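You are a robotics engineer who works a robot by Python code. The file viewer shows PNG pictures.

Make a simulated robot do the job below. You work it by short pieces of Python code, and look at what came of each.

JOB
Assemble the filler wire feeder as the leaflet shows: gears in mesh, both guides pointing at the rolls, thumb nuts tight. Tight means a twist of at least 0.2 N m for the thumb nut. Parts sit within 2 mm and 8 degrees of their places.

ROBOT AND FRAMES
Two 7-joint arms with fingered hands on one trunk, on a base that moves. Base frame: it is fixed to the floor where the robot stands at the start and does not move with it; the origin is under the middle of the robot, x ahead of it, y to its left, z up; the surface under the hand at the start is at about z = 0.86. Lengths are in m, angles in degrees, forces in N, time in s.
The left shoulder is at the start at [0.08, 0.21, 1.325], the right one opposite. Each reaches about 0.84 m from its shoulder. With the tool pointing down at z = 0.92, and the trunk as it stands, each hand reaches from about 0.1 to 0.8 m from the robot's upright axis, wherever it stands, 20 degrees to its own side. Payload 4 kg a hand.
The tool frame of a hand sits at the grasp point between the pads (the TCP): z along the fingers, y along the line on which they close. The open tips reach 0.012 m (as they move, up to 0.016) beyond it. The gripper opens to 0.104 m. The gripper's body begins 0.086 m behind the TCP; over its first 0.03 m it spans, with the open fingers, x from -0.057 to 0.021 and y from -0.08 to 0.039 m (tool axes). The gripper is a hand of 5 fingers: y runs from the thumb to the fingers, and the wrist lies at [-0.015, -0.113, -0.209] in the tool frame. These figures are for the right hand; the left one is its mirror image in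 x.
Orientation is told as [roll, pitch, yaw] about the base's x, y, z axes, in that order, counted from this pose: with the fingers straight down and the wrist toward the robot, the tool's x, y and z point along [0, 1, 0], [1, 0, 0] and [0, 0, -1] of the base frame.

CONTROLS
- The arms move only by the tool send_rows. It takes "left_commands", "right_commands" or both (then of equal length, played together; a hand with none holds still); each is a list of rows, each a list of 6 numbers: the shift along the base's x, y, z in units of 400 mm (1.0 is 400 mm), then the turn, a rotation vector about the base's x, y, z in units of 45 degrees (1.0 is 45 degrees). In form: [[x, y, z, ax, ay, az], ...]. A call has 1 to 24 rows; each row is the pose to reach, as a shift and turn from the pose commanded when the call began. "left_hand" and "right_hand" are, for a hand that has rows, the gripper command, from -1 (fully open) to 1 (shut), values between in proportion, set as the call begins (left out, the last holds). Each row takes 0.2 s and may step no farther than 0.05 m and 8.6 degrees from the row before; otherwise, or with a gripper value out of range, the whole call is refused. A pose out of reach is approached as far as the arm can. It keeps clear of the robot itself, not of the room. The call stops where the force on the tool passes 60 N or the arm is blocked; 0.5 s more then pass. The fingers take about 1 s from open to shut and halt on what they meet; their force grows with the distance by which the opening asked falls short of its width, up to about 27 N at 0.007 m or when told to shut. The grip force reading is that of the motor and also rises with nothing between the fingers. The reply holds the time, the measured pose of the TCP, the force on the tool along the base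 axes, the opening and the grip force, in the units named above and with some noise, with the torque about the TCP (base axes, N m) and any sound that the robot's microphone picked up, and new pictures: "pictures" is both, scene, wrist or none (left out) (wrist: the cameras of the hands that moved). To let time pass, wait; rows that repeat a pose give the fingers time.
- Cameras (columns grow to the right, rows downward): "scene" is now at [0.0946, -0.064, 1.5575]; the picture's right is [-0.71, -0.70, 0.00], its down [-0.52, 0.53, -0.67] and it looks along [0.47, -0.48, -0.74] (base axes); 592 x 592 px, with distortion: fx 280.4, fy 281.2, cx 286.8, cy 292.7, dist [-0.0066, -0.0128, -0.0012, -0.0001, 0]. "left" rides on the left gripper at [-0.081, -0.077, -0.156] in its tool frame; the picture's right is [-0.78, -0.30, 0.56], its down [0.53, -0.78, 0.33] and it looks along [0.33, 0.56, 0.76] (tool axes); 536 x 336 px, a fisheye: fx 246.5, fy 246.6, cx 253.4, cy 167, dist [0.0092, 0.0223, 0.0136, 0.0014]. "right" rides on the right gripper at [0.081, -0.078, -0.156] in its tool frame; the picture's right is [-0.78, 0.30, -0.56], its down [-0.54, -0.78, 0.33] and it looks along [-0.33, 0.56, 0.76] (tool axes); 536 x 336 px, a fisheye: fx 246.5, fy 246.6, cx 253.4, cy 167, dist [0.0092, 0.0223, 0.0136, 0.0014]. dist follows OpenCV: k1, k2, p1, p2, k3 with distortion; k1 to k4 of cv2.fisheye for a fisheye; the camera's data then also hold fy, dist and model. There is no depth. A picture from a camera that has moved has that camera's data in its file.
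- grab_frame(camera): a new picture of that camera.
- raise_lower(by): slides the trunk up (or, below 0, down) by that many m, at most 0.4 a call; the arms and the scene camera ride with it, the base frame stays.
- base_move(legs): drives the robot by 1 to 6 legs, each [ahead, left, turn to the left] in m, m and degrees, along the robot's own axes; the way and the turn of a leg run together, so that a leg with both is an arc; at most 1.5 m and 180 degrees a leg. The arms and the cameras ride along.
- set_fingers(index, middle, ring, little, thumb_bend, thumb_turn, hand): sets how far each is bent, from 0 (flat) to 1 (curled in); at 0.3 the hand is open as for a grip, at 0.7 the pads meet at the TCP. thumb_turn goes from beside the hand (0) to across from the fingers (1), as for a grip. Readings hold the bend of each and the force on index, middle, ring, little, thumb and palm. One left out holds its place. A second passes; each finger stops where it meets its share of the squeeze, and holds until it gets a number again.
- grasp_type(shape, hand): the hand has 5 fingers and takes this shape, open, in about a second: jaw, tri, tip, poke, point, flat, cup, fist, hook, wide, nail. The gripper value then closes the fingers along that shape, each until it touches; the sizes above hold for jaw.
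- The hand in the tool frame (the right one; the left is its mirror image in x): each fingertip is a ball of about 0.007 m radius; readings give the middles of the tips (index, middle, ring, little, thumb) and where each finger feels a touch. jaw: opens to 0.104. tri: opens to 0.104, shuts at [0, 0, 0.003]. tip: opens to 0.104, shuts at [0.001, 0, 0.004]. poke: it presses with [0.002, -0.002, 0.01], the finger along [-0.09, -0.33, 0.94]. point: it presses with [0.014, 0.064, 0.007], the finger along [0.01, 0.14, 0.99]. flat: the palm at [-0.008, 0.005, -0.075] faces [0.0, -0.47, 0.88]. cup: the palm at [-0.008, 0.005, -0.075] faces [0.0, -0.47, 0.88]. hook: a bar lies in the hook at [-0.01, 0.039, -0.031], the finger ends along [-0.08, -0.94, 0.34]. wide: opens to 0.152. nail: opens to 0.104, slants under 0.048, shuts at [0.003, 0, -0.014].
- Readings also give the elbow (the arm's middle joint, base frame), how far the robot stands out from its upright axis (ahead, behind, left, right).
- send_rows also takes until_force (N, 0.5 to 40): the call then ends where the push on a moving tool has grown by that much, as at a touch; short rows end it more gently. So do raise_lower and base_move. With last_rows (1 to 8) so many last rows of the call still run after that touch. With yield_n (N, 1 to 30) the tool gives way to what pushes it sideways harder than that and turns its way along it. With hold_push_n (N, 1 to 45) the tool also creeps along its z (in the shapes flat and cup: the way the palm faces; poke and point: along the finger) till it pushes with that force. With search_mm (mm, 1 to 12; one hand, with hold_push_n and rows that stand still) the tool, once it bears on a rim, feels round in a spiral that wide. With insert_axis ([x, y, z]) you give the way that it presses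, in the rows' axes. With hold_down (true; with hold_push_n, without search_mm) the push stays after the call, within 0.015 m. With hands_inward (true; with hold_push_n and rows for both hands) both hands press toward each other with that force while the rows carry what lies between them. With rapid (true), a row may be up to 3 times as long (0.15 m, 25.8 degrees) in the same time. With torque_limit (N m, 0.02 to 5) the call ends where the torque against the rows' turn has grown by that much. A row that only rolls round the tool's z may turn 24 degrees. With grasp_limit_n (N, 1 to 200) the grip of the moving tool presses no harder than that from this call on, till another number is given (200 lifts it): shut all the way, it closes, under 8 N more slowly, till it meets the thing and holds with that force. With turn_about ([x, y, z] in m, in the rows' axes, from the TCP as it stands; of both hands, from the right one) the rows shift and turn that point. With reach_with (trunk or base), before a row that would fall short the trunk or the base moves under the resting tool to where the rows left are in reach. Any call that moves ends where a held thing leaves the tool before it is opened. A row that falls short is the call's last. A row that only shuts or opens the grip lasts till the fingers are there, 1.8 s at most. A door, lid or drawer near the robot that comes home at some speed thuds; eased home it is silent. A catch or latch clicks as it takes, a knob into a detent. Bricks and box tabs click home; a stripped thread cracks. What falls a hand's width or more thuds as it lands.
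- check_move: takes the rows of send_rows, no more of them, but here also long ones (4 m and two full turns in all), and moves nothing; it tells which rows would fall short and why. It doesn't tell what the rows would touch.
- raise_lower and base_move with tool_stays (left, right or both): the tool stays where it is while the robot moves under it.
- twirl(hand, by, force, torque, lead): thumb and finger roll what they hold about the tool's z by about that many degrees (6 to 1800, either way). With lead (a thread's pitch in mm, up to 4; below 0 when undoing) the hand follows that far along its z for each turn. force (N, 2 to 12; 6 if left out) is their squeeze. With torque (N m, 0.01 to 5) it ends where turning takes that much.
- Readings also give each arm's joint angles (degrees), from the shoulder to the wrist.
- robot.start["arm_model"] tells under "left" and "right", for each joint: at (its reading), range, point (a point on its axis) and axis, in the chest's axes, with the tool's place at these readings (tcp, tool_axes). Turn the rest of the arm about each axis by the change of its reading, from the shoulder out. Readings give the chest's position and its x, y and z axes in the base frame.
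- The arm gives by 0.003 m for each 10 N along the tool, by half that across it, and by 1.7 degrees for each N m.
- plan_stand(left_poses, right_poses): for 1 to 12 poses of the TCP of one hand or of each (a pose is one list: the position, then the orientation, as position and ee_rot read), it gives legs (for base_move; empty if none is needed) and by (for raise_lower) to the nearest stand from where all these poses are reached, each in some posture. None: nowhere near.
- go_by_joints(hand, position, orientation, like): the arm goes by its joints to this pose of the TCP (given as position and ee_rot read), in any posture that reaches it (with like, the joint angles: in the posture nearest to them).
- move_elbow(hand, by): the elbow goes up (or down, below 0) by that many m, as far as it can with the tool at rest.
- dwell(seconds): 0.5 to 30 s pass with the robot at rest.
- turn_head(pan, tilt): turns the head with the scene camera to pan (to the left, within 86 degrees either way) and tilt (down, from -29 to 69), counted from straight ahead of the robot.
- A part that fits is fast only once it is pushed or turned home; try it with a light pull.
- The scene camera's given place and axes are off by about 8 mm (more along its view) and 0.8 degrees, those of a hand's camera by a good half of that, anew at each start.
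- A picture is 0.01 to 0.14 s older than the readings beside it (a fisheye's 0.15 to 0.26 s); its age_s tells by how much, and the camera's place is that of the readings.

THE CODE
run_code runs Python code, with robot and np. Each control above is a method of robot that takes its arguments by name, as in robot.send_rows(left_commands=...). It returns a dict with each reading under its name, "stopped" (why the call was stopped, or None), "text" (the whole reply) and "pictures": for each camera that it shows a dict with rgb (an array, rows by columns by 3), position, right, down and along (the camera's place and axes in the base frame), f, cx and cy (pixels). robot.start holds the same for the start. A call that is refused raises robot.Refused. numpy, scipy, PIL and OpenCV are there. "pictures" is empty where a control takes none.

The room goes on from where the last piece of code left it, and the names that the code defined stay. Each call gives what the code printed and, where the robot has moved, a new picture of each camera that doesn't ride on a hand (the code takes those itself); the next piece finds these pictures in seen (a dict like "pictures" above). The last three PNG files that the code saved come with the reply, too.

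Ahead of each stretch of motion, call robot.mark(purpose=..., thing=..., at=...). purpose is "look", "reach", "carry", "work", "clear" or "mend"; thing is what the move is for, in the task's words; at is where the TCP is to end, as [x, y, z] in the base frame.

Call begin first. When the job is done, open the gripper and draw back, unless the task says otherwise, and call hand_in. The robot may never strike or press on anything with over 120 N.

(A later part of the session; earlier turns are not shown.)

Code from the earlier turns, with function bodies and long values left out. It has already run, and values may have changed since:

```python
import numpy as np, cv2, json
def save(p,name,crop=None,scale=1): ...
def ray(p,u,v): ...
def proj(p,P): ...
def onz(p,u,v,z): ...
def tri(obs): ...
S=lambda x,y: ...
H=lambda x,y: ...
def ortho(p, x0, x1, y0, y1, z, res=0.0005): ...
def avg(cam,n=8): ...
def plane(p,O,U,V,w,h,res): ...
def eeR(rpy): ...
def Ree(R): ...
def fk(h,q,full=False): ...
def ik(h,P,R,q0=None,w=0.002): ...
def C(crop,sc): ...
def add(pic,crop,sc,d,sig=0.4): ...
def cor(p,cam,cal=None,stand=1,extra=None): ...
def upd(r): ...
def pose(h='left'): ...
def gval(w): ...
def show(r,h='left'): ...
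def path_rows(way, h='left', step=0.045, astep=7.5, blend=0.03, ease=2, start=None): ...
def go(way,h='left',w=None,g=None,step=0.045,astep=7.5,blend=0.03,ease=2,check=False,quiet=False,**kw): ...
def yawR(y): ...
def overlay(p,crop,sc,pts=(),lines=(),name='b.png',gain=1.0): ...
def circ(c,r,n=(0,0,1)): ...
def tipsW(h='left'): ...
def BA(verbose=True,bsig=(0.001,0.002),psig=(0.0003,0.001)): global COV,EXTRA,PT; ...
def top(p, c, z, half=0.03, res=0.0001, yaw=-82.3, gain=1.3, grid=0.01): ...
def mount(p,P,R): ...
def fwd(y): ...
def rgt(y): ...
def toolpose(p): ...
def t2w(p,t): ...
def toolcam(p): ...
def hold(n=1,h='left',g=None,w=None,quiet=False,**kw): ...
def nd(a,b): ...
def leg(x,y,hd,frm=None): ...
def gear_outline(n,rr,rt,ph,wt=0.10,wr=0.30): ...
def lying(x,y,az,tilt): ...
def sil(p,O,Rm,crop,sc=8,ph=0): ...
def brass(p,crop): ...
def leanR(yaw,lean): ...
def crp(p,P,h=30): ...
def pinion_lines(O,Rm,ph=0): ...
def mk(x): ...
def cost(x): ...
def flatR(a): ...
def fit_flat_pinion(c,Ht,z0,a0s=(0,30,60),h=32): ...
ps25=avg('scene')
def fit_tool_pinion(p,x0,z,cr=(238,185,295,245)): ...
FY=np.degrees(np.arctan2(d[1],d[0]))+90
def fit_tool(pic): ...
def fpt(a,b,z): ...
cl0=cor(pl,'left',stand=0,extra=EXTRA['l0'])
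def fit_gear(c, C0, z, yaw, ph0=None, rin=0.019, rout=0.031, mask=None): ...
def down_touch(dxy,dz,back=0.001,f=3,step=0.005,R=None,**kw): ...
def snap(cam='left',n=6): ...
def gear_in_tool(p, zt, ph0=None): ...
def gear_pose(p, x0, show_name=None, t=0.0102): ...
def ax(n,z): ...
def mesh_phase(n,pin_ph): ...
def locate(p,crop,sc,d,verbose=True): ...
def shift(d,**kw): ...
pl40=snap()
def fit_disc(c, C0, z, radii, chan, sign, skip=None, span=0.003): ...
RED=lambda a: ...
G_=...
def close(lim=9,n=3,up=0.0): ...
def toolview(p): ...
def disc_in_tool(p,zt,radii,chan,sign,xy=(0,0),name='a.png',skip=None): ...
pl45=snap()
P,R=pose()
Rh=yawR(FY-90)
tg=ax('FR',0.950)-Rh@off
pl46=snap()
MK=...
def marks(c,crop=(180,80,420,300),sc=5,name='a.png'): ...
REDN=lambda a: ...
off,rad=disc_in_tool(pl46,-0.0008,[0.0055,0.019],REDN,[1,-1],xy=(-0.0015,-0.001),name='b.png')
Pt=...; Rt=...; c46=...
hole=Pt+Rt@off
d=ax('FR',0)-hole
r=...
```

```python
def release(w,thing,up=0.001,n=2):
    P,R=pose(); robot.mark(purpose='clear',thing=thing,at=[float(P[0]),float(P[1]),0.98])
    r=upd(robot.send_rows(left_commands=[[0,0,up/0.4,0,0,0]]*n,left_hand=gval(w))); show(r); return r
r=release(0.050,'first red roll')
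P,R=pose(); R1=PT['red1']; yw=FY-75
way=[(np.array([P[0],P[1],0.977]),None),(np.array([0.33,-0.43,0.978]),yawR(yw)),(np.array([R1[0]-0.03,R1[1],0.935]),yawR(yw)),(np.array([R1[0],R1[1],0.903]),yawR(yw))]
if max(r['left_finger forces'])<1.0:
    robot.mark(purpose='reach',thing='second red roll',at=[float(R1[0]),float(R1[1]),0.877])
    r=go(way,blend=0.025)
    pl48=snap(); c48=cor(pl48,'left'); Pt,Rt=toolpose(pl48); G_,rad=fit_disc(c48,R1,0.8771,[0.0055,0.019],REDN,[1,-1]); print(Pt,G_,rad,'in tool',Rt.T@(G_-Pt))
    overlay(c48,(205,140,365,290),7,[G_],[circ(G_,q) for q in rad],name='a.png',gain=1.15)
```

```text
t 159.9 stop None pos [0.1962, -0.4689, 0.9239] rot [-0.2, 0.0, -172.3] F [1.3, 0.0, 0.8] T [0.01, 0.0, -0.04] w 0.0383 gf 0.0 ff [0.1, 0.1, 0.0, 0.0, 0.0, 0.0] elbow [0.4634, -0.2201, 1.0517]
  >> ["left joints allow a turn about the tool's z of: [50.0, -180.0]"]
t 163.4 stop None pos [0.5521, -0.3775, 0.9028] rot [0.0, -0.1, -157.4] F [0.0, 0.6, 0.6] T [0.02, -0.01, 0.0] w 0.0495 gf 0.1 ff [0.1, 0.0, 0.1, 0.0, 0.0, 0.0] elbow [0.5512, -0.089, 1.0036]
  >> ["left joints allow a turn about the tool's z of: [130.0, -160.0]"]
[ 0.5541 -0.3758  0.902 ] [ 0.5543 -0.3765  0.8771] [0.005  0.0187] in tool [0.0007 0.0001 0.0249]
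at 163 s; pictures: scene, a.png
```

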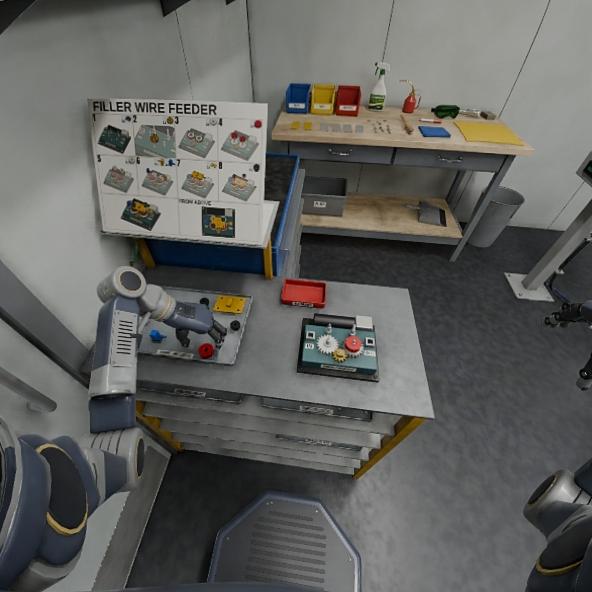

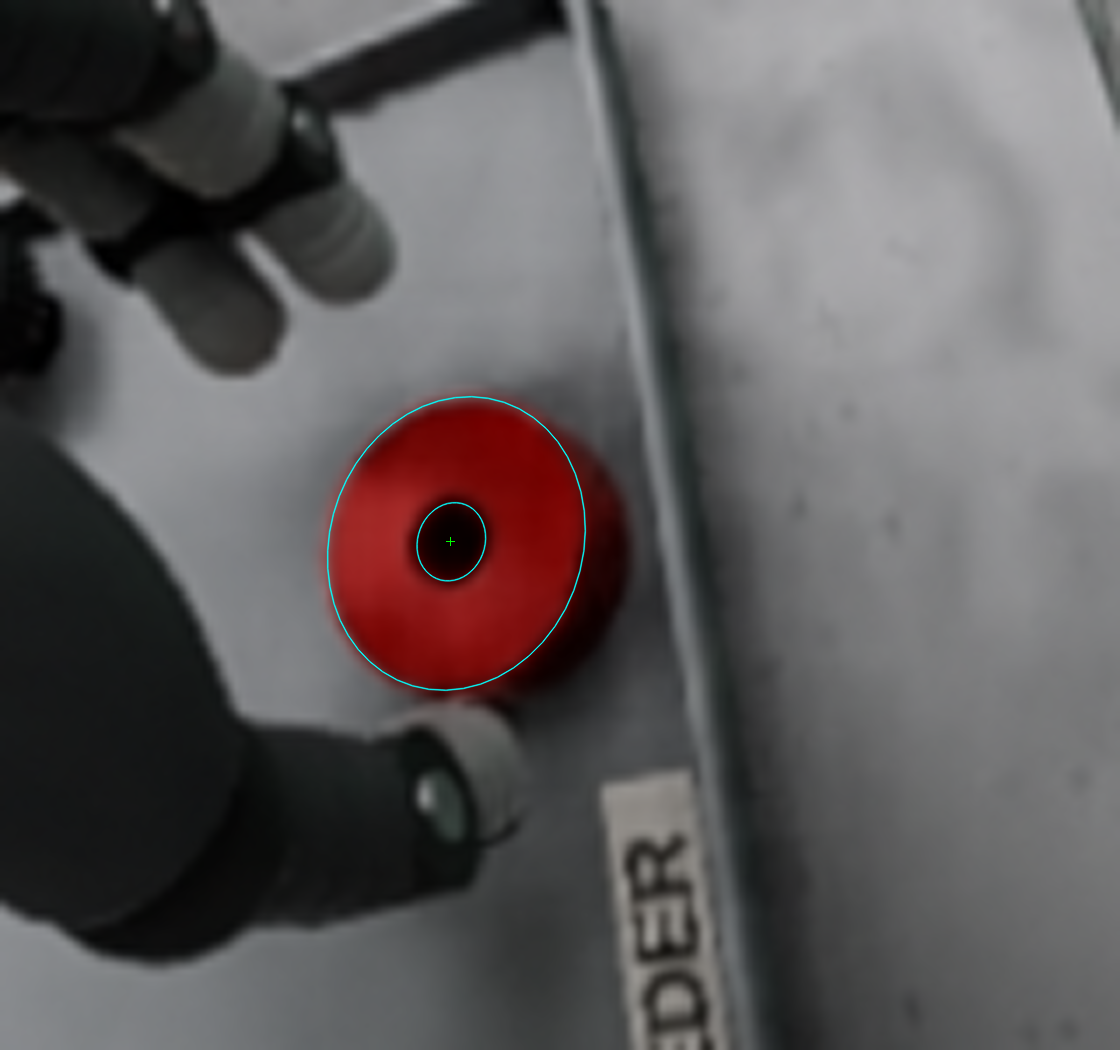

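```python
d=(G_-Pt)[:2]+0.0005*fwd(yw)[:2]
r=down_touch(d,Pt[2]-0.873,back=0.002)
r=close(n=4)
pl49=snap(); off,rad=disc_in_tool(pl49,-0.0003,[0.0052,0.0188],REDN,[1,-1],name=None); zg=(toolpose(pl49)[0][2]+pose()[0][2])/2; print(zg,off,rad)
if r['left_finger forces'][4]>5 and min(r['left_finger forces'][:2])>1.5:
    P,R=pose(); robot.mark(purpose='carry',thing='second red roll',at=[float(PT['FL'][0]),float(PT['FL'][1]),0.926])
    Rh=yawR(FY-47); off[2]=0.0124; tg=ax('FL',0.955)-Rh@off
    r=go([(P+[0,0,0.045],None),(np.array([0.38,-0.43,0.972]),Rh),(tg,Rh)],step=0.035,ease=3,blend=0.03); print(r['left_fingertips'])
    pl50=snap(); c50=cor(pl50,'left'); print(toolpose(pl50)[0]); print(disc_in_tool(pl50,-0.0003,[0.0052,0.0188],REDN,[1,-1],name='b.png')); marks(c50)
```

```text
t 165.5 stop stopped in row 7 (left hand): the force on the tool changed by as much as was asked; the commanded pose now lies on the row's line, as far along as the tool got pos [0.5532, -0.378, 0.8754] rot [0.1, 0.0, -157.4] F [0.5, -0.6, 2.1] T [0.03, -0.06, -0.01] w 0.0496 gf 0.1 ff [0.0, 0.0, 0.0, 0.1, 1.7, 0.1] elbow [0.5452, -0.0837, 0.9985]
  >> ['left_touch: [-, -, -, -, [-0.0039, -0.0368, 0.0123]]', "left joints allow a turn about the tool's z of: [120.0, -170.0]", "stopped in row 7 (left hand): the force on the tool changed by as much as was asked; the commanded pose now lies on the row's line, as far along as the tool got"]
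t 167.7 stop None pos [0.5531, -0.3778, 0.8755] rot [0.0, -0.1, -157.4] F [-0.4, 0.3, 0.7] T [0.01, -0.01, -0.03] w 0.0304 gf 8.9 ff [4.5, 4.0, 0.0, 0.0, 8.4, 0.1] elbow [0.5452, -0.0837, 0.9985]
  >> ['left_mean force: [0.92, 0.43, 1.63]', 'left_touch: [[-0.0056, 0.0164, 0.0032], [0.0074, 0.0158, 0.0032], -, -, [0.0008, -0.0198, 0.0025]]', 'right_mean force: [-0.11, -0.11, -0.06]', "left joints allow a turn about the tool's z of: [120.0, -170.0]"]
[[-0.0086, 0.0191, 0.0041], [0.0092, 0.0198, 0.0032], [0.0246, -0.0056, -0.0647], [0.0362, -0.0062, -0.0696], [-0.0004, -0.026, 0.0033]]
0.8755593933218033 [ 0.0017 -0.0012 -0.0003] [0.0051 0.019 ]
t 171.5 stop None pos [0.254, -0.4573, 0.9683] rot [0.2, -0.2, -129.6] F [0.8, 0.6, -1.3] T [-0.03, 0.02, 0.01] w 0.0302 gf 8.4 ff [4.4, 4.3, 0.1, 0.0, 7.9, 0.0] elbow [0.4808, -0.1671, 1.0174]
  >> ['left_touch: [[-0.0061, 0.0163, 0.0045], [0.0064, 0.0162, 0.0028], -, -, [-0.0001, -0.0201, 0.0028]]', "left joints allow a turn about the tool's z of: [140.0, -170.0]"]
[[-0.0086, 0.0191, 0.0041], [0.0092, 0.0198, 0.0032], [0.0253, -0.0044, -0.0655], [0.0367, -0.0052, -0.07], [-0.0004, -0.026, 0.0033]]
[ 0.2545 -0.4563  0.9672]
(array([ 0.0013, -0.0014, -0.0003]), array([0.0053, 0.019 ]))
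{'shaft': [668, 581], 'FL': [438, 688], 'FR': [550, 380], 'BL': [295, 643], 'BR': [367, 351], 'IN': [377, 893], 'OUT': [580, 230], 'lIN': [511, 938], 'lOUT': [706, 262], 'lO1': [694, 207], 'lO2': [746, 209], 'lO3': [721, 318], 'lO4': [666, 313], 'lI1': [500, 880], 'lI2': [555, 901], 'lI3': [523, 995], 'lI4': [469, 974], 'gb1': [329, 194], 'gb2': [443, 195], 'gb4': [279, 339], 'scrBR': [430, 232], 'scrFR': [951, 262]}
at 172 s; pictures: scene, b.png, a.png
```

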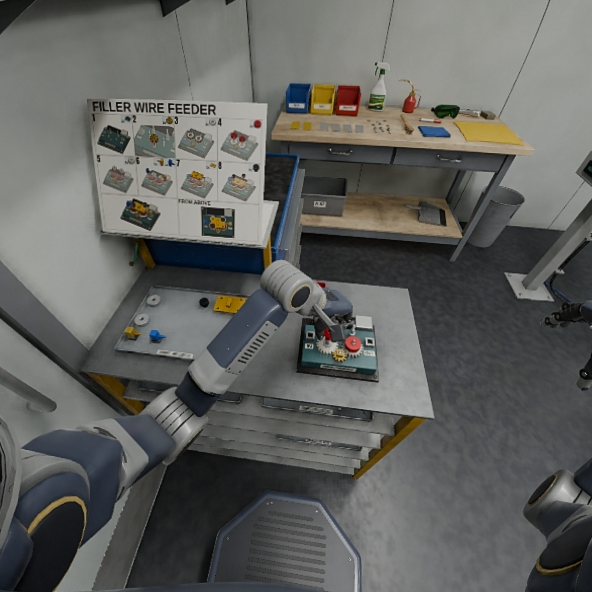

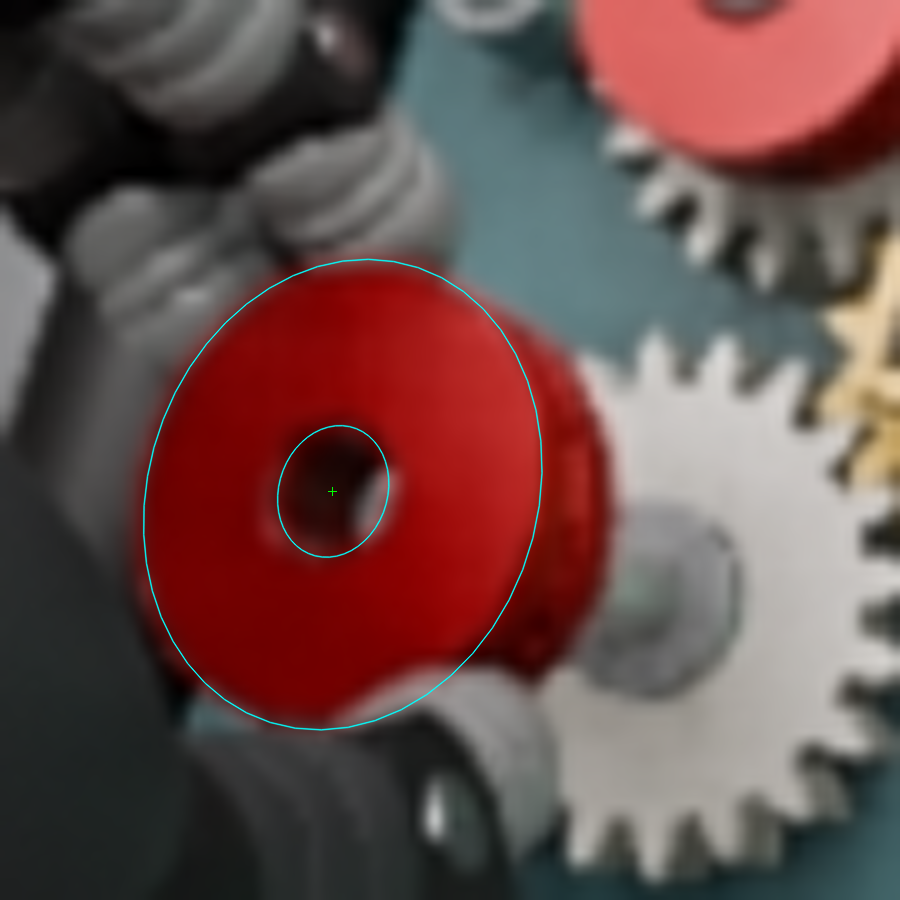

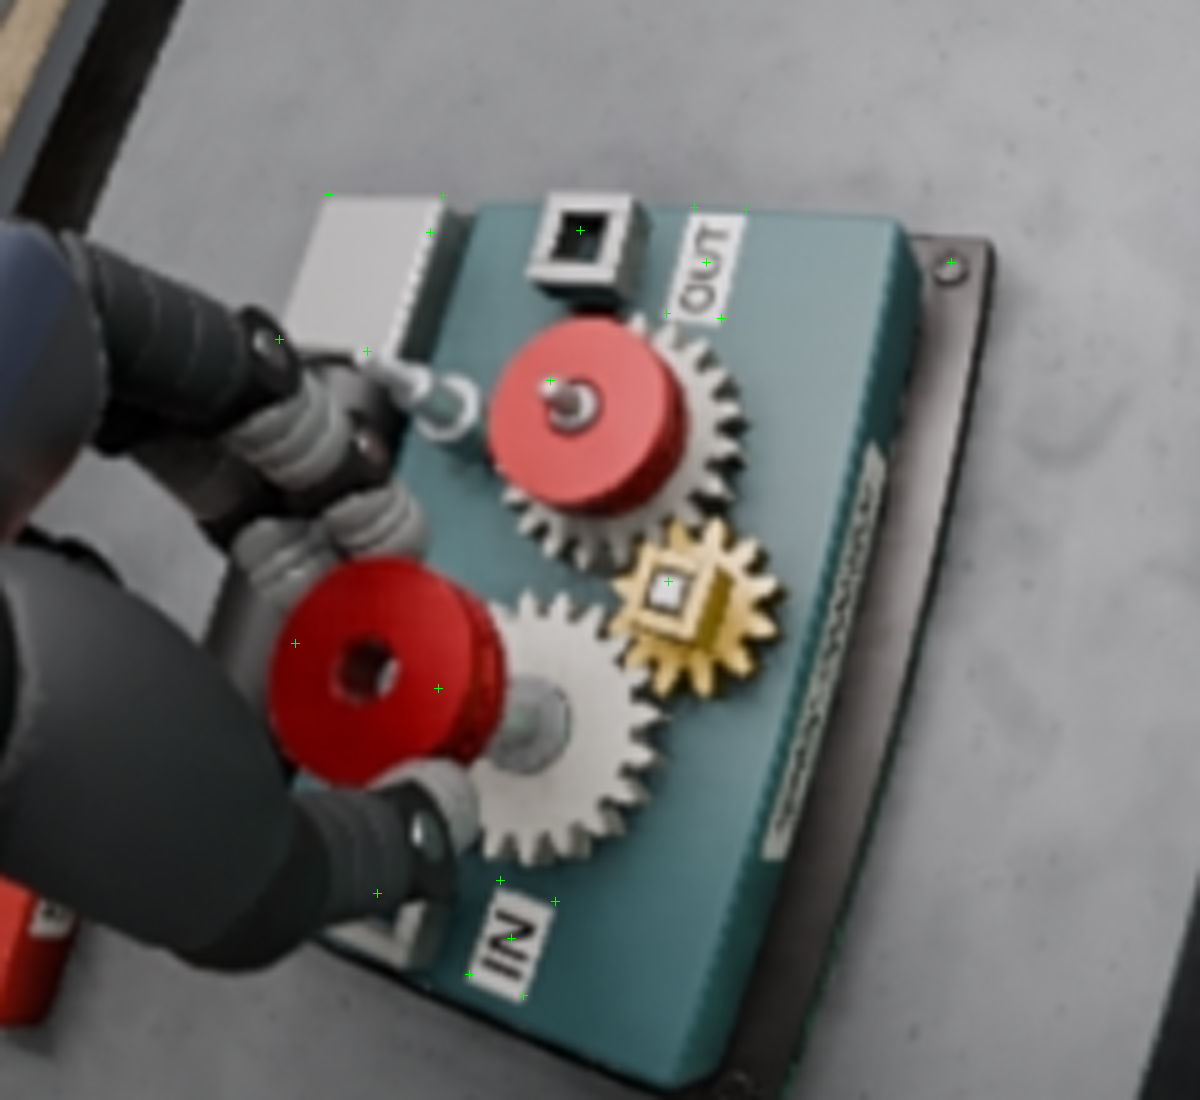

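```python
Pt,Rt,c50=locate(pl50,(180,80),5,{'OUT':(578,237),'lOUT':(705,268),'lO1':(692,213),'lO2':(747,215),'lO3':(720,325),'FR':(549,388),'shaft':(666,591),'lI1':(499,886),'lI2':(555,908),'lI3':(522,1002),'lI4':(468,980),'lIN':(511,944),'scrFR':(950,268)})
off=np.array([0.0010,-0.0017,0.0116]); hole=Pt+Rt@off; d=ax('FL',0)-hole; print(Pt,'hole',hole,'d',d)
r=down_touch(d[:2],hole[2]-0.9125,back=0,f=4.5,step=0.005)
pl51=snap(); c51=cor(pl51,'left'); z51=toolpose(pl51)[0][2]; print(z51); overlay(c51,(205,130,355,280),7,name='a.png',gain=1.25)
if z51<0.927: r=release(0.050,'second red roll')
mid=(PT['sp1']+PT['brass'])/2+[-0.02,0,0]
save(np.hstack([top(c,mid,0.8765,half=0.11,res=0.0003,yaw=FY,gain=1.2,grid=0.01) for c in (cl0,cor(ps25,'scene'))]),'b.png')
save(np.clip(pl40['rgb']*1.5,0,255),'c.png',(140,150,290,336),7)
```

```text
locate shift [-1.4 -0.3  0.4] [ 0.01 -0.04 -0.04] rms 0.15
[ 0.2531 -0.4566  0.9677] hole [ 0.2549 -0.4559  0.9561] d [ 0.001  -0.0015 -0.9561]
t 173.7 stop None pos [0.2552, -0.4596, 0.9261] rot [0.2, -0.3, -129.7] F [-1.9, 0.9, 2.2] T [-0.03, 0.0, -0.03] w 0.0289 gf 8.6 ff [6.4, 5.7, 0.0, 0.0, 8.9, 0.0] elbow [0.4805, -0.1468, 1.0063]
  >> ['left_touch: [[-0.0063, 0.016, 0.0036], [0.0061, 0.0162, 0.004], -, -, [-0.0006, -0.0198, 0.0033]]', "left joints allow a turn about the tool's z of: [120.0, -170.0]"]
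0.9271769575273792
at 174 s; pictures: scene, a.png, b.png, c.png
```

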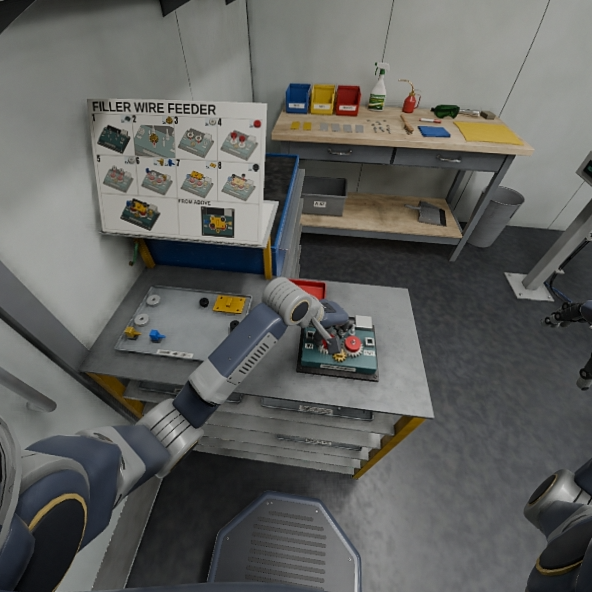

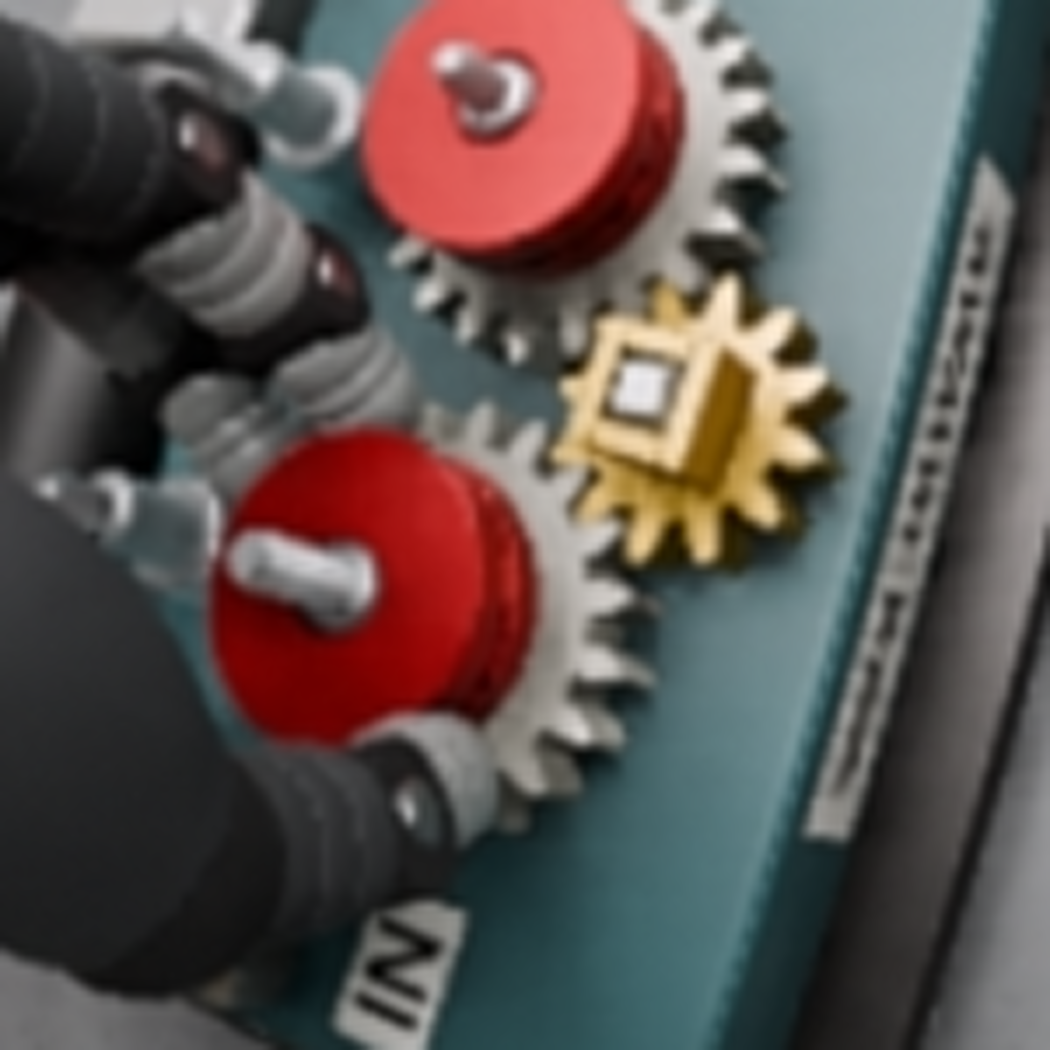

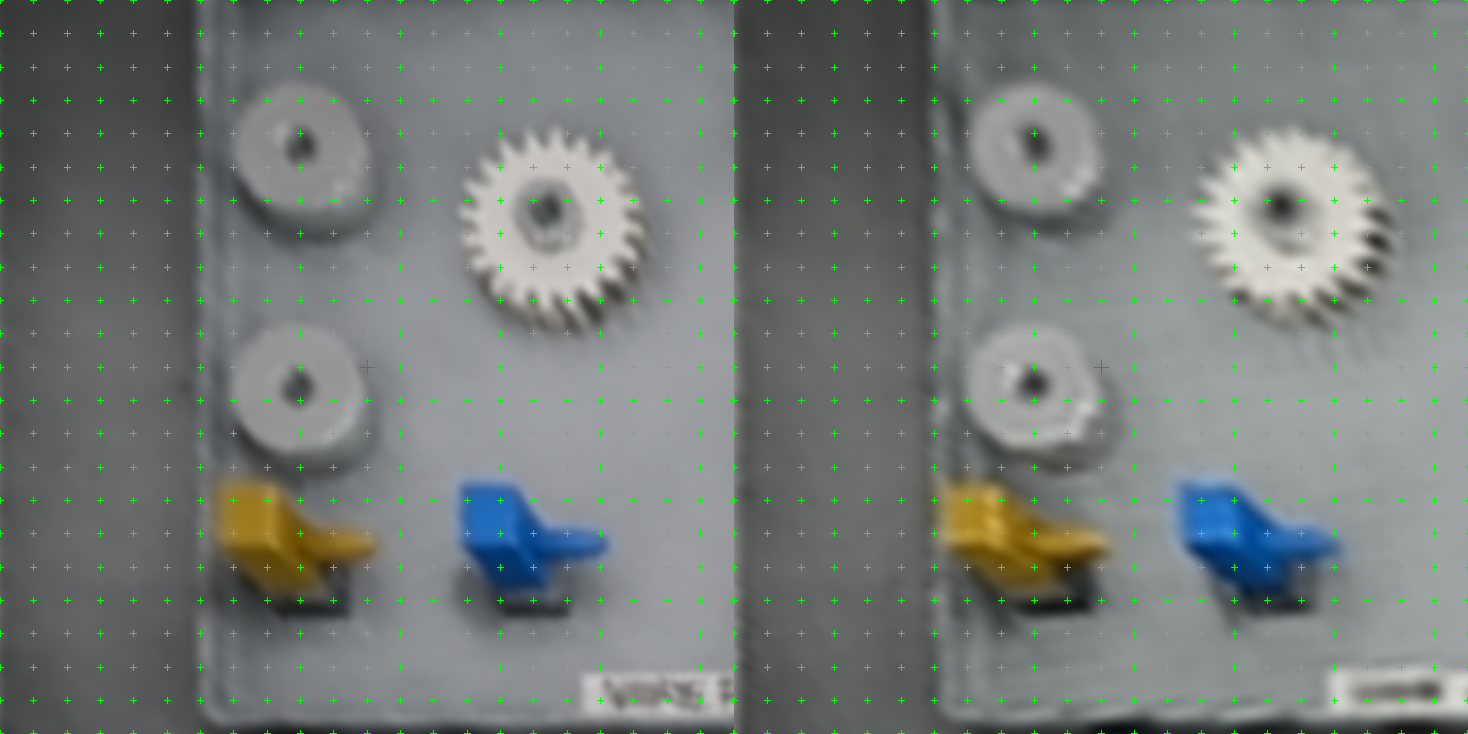

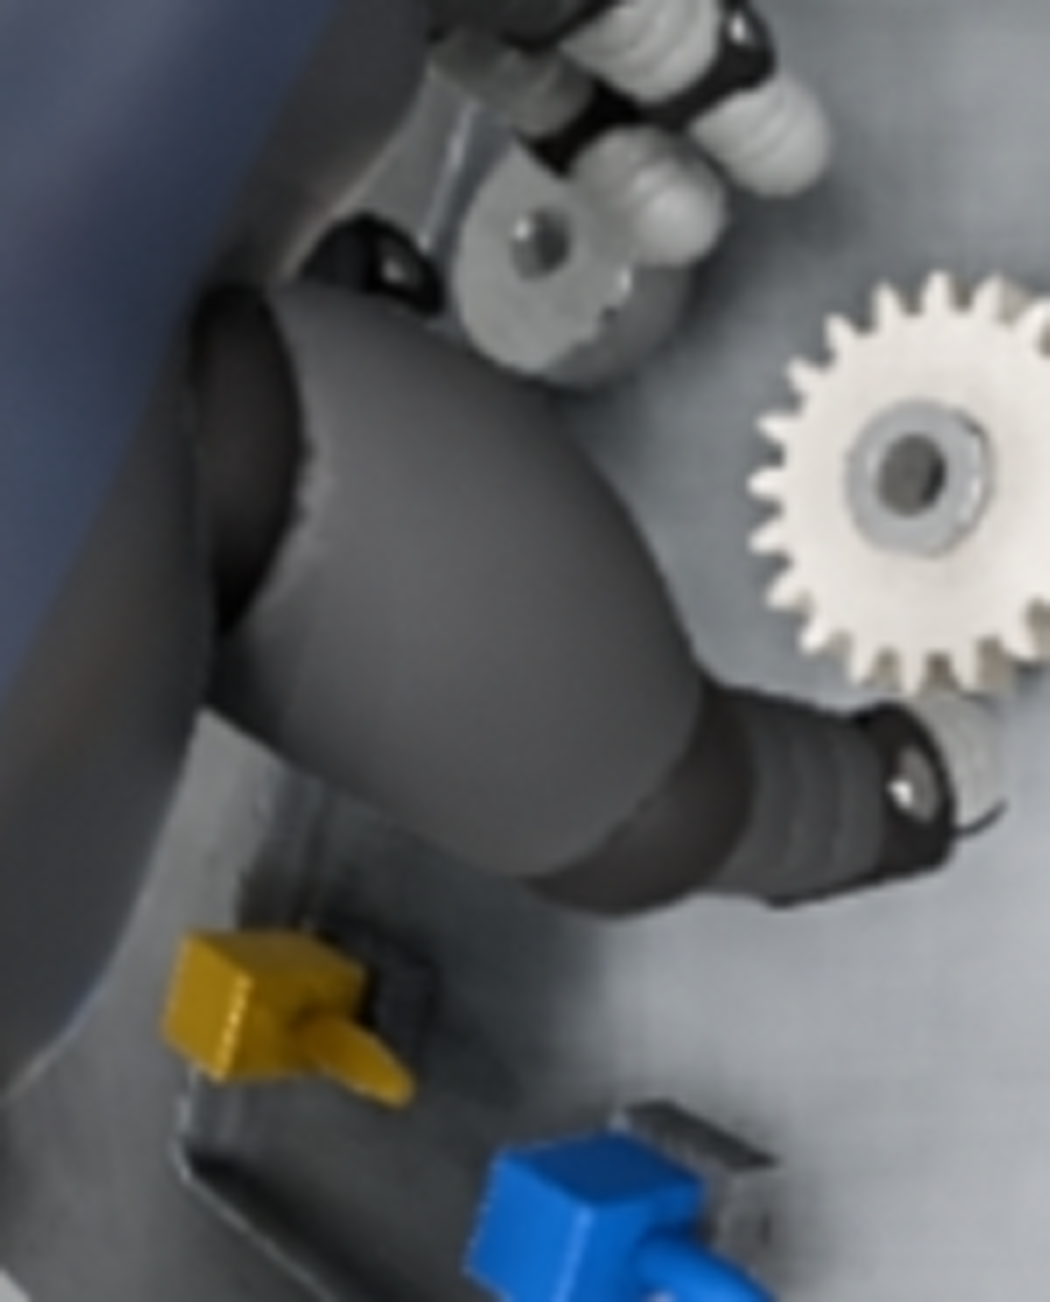

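```python
r=release(0.048,'second red roll')
P,R=pose(); S1=PT['sp1']; yw=FY+14
way=[(np.array([P[0],P[1],0.98]),None),(np.array([0.36,-0.46,0.982]),yawR(FY-30)),(np.array([S1[0]-0.05,S1[1]+0.005,0.94]),yawR(yw)),(np.array([S1[0],S1[1],0.903]),yawR(yw))]
go(way,check=True)
if max(r['left_finger forces'])<1.0:
    robot.mark(purpose='reach',thing='first grey roll',at=[float(S1[0]),float(S1[1]),0.877])
    r=go(way,blend=0.025)
    LUM=lambda a:a.mean(-1)
    pl52=snap(); c52=cor(pl52,'left'); Pt,Rt=toolpose(pl52); G_,rad=fit_disc(c52,S1,0.8771,[0.0055,0.019],LUM,[1,-1]); print(Pt,G_,rad,'in tool',Rt.T@(G_-Pt))
    overlay(c52,(205,140,365,290),7,[G_],[circ(G_,q) for q in rad],name='a.png',gain=1.3); save(np.clip(pl52['rgb']*1.3,0,255),'b.png',None,2.4)
```

```text
t 175.2 stop None pos [0.2546, -0.459, 0.9255] rot [0.2, -0.1, -129.6] F [0.0, -0.6, -0.1] T [0.01, -0.02, -0.01] w 0.0467 gf 0.1 ff [0.0, 0.1, 0.1, 0.0, 0.1, 0.0] elbow [0.4805, -0.1468, 1.0063]
  >> ["left joints allow a turn about the tool's z of: [120.0, -170.0]"]
15 every row is in reach
left fingertips at the last pose, as now bent (base frame): [[0.785, -0.521, 0.899], [0.8, -0.514, 0.899], [0.801, -0.473, 0.959], [0.812, -0.468, 0.966], [0.769, -0.459, 0.9]]
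t 179.3 stop None pos [0.7808, -0.4873, 0.9016] rot [-0.2, 0.0, -68.4] F [-0.5, -0.2, -0.3] T [0.03, -0.05, -0.01] w 0.0467 gf 0.1 ff [0.0, 0.1, 0.0, 0.0, 0.1, 0.1] elbow [0.5806, -0.138, 1.0347]
  >> ["left joints allow a turn about the tool's z of: [60.0, -100.0]"]
[ 0.7797 -0.4889  0.9018] [ 0.7785 -0.4894  0.8771] [0.0052 0.0191] in tool [-0.0012  0.0001  0.0247]
at 179 s; pictures: scene, a.png, b.png
```

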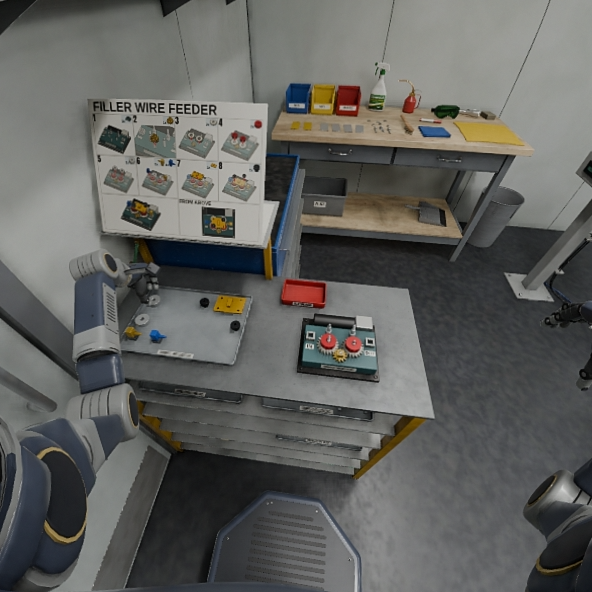

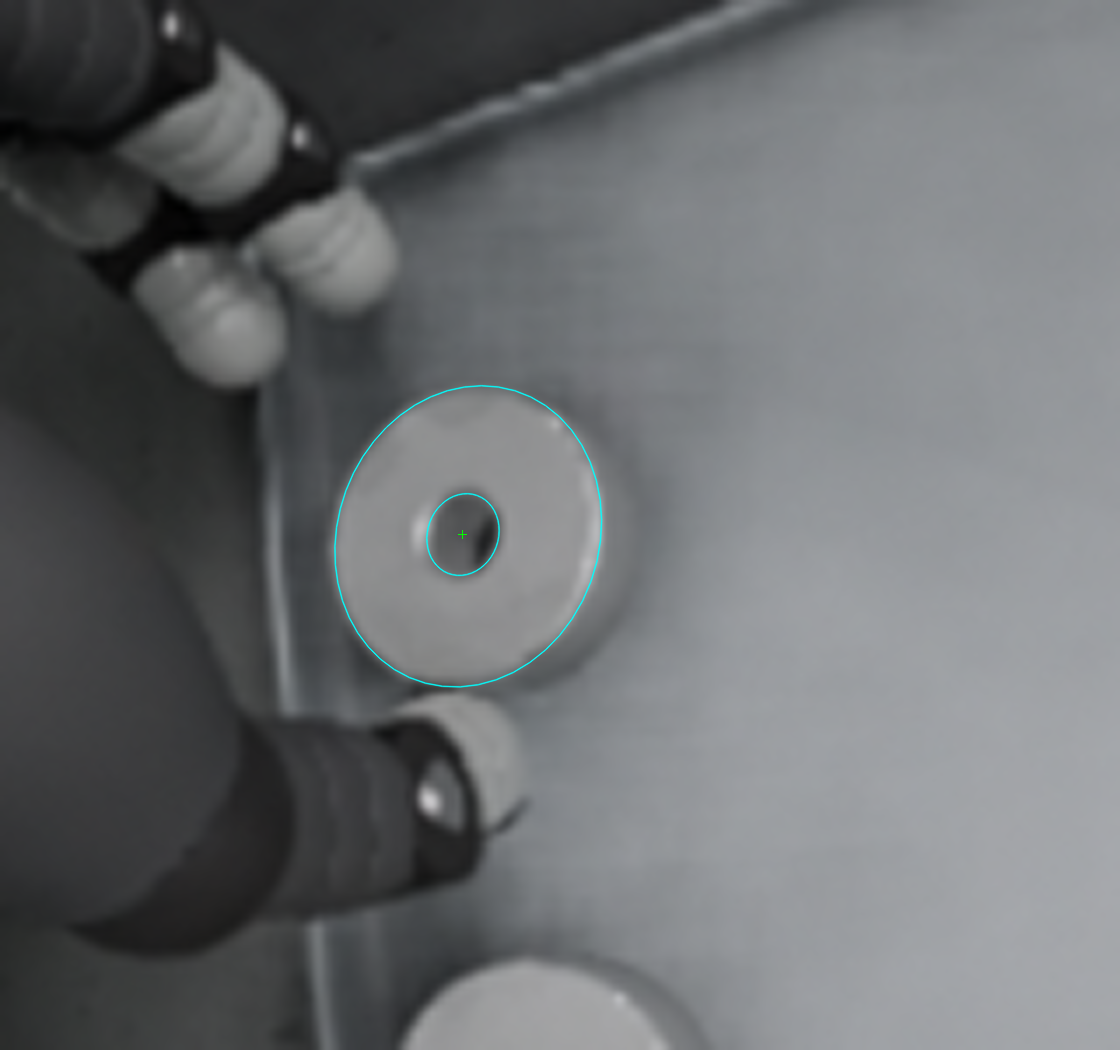

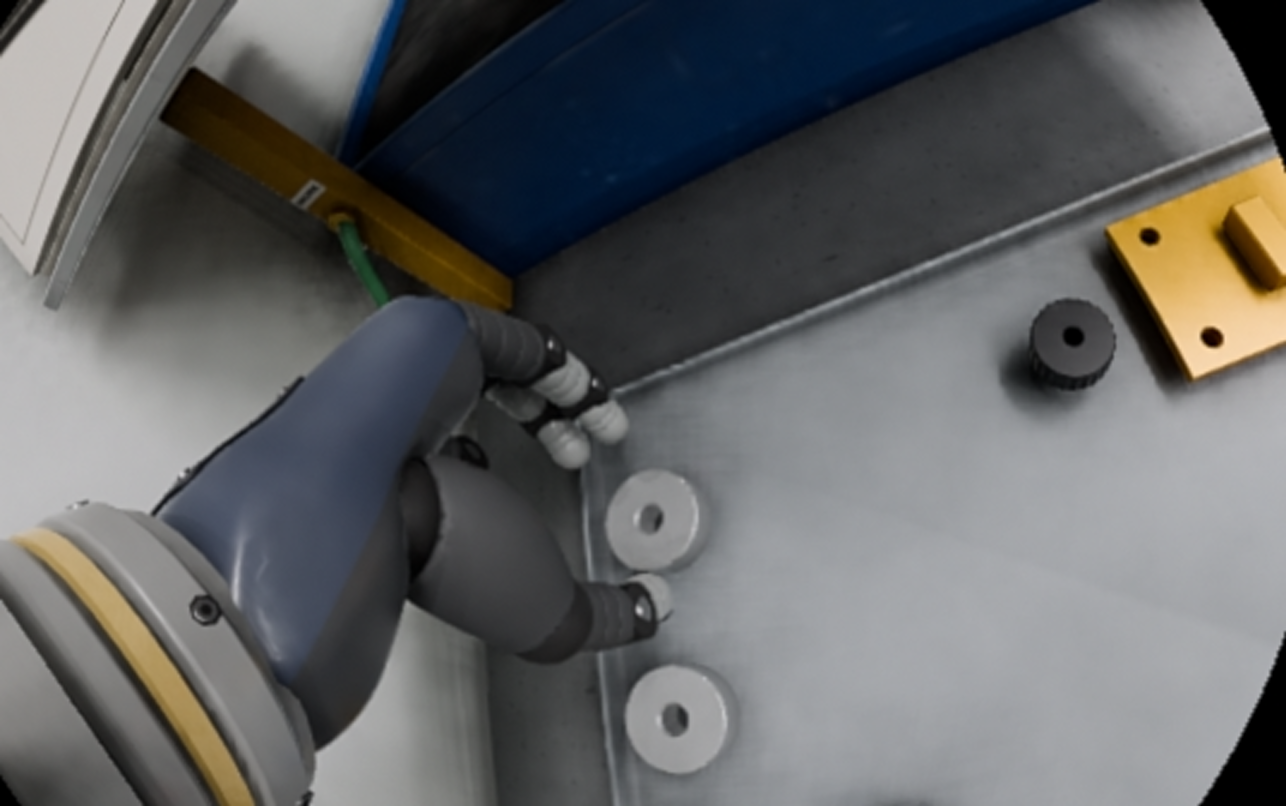

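```python
d=(G_-Pt)[:2]
save(top(c52,(PT['sp1']+PT['sp2'])/2,0.873,half=0.06,res=0.00015,yaw=FY,gain=1.4,grid=0.005),'c.png')
S2,rad=fit_disc(c52,PT['sp2'],0.8771,[0.0055,0.019],LUM,[1,-1]); print('sp2',S2,rad)
r=down_touch(d,Pt[2]-0.873,back=0.002)
r=close(n=4)
pl53=snap(); zg=(toolpose(pl53)[0][2]+pose()[0][2])/2; off,rad=disc_in_tool(pl53,-0.0008,[0.0052,0.019],LUM,[1,-1],name=None); print(zg,off,rad)
if r['left_finger forces'][4]>5 and min(r['left_finger forces'][:2])>1.5 and zg<0.878:
    P,R=pose(); robot.mark(purpose='carry',thing='first grey roll',at=[float(PT['BR'][0]),float(PT['BR'][1]),0.926])
    Rh=yawR(FY-90); off[2]=0.0118; tg=ax('BR',0.955)-Rh@off
    way=[(P+[-0.003,0,0.045],None),(np.array([0.66,-0.47,0.945]),None),(np.array([0.36,-0.485,0.972]),yawR(FY-65)),(tg,Rh)]
    rows=path_rows(way,step=0.04,ease=3); print(len(rows),robot.check_move(left_commands=rows)['text'])
    r=go(way,step=0.04,ease=3,blend=0.03); print(r['left_fingertips'],r['left_joint angles'])
    pl54=snap(); c54=cor(pl54,'left'); print(toolpose(pl54)[0]); print(disc_in_tool(pl54,-0.0008,[0.0052,0.019],LUM,[1,-1],name='b.png')); marks(c54,(200,110,440,330))
```

```text
sp2 [ 0.7699 -0.418   0.8771] [0.0054 0.019 ]
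t 181.3 stop stopped in row 7 (left hand): the force on the tool changed by as much as was asked; the commanded pose now lies on the row's line, as far along as the tool got pos [0.7793, -0.4912, 0.8756] rot [-0.2, 0.0, -68.4] F [-0.7, 0.0, -0.8] T [0.0, -0.01, 0.03] w 0.047 gf 0.1 ff [0.1, 0.0, 0.0, 0.0, 0.0, 0.0] elbow [0.5784, -0.1378, 1.0332]
  >> ["left joints allow a turn about the tool's z of: [60.0, -100.0]", "stopped in row 7 (left hand): the force on the tool changed by as much as was asked; the commanded pose now lies on the row's line, as far along as the tool got"]
t 183.4 stop None pos [0.7794, -0.4901, 0.8762] rot [-0.2, 0.0, -68.4] F [0.8, 0.3, 0.5] T [0.01, 0.03, 0.03] w 0.0298 gf 8.3 ff [3.7, 4.0, 0.0, 0.1, 6.9, 0.0] elbow [0.5784, -0.1378, 1.0332]
  >> ['left_mean force: [-0.12, 0.03, 0.2]', 'left_touch: [[-0.0065, 0.0168, 0.0049], [0.0061, 0.0181, 0.0039], -, -, [0.0005, -0.0193, 0.0025]]', 'right_mean force: [-0.06, -0.01, -0.06]', "left joints allow a turn about the tool's z of: [60.0, -100.0]"]
[[-0.0082, 0.0212, 0.0043], [0.0099, 0.023, 0.004], [0.0241, -0.0058, -0.0642], [0.0362, -0.0062, -0.0703], [0.0, -0.0238, 0.0031]]
0.8766756658339845 [ 0.0013 -0.0002 -0.0008] [0.0052 0.0191]
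22 every row is in reach
left fingertips at the last pose, as now bent (base frame): [[0.179, -0.496, 0.963], [0.18, -0.514, 0.963], [0.21, -0.525, 1.031], [0.213, -0.537, 1.037], [0.225, -0.499, 0.964]]
t 188.9 stop None pos [0.2015, -0.503, 0.9661] rot [-0.3, -0.2, -172.1] F [0.0, 0.4, -1.2] T [0.0, 0.03, -0.02] w 0.0302 gf 9.1 ff [4.2, 4.8, 0.1, 0.0, 8.1, 0.0] elbow [0.4514, -0.2491, 1.0853]
  >> ['left_touch: [[-0.0061, 0.0165, 0.004], [0.0075, 0.0169, 0.0041], -, -, [-0.0001, -0.0182, 0.0031]]', "left joints allow a turn about the tool's z of: [40.0, -170.0]"]
[[-0.0081, 0.0214, 0.0032], [0.0088, 0.0216, 0.004], [0.0256, -0.0049, -0.0663], [0.0366, -0.0051, -0.0699], [0.0, -0.0238, 0.0031]] [-9.5, 53.9, -30.1, 55.9, 54.8, -82.3, -53.4]
[ 0.2029 -0.5019  0.967 ]
(array([ 0.0015,  0.0003, -0.0008]), array([0.005 , 0.0189]))
{'shaft': [769, 518], 'FL': [673, 754], 'FR': [533, 427], 'BL': [470, 852], 'BR': [331, 534], 'IN': [720, 1031], 'OUT': [419, 328], 'lIN': [872, 960], 'lOUT': [545, 281], 'lO1': [495, 249], 'lO2': [544, 217], 'lO3': [597, 313], 'lO4': [545, 346], 'lI1': [815, 923], 'lI2': [884, 891], 'lI3': [931, 996], 'lI4': [861, 1028], 'gb1': [134, 474], 'gb2': [256, 396], 'gb4': [183, 633], 'scrBR': [234, 471], 'scrFR': [724, 153]}
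at 189 s; pictures: scene, c.png, b.png, a.png
```

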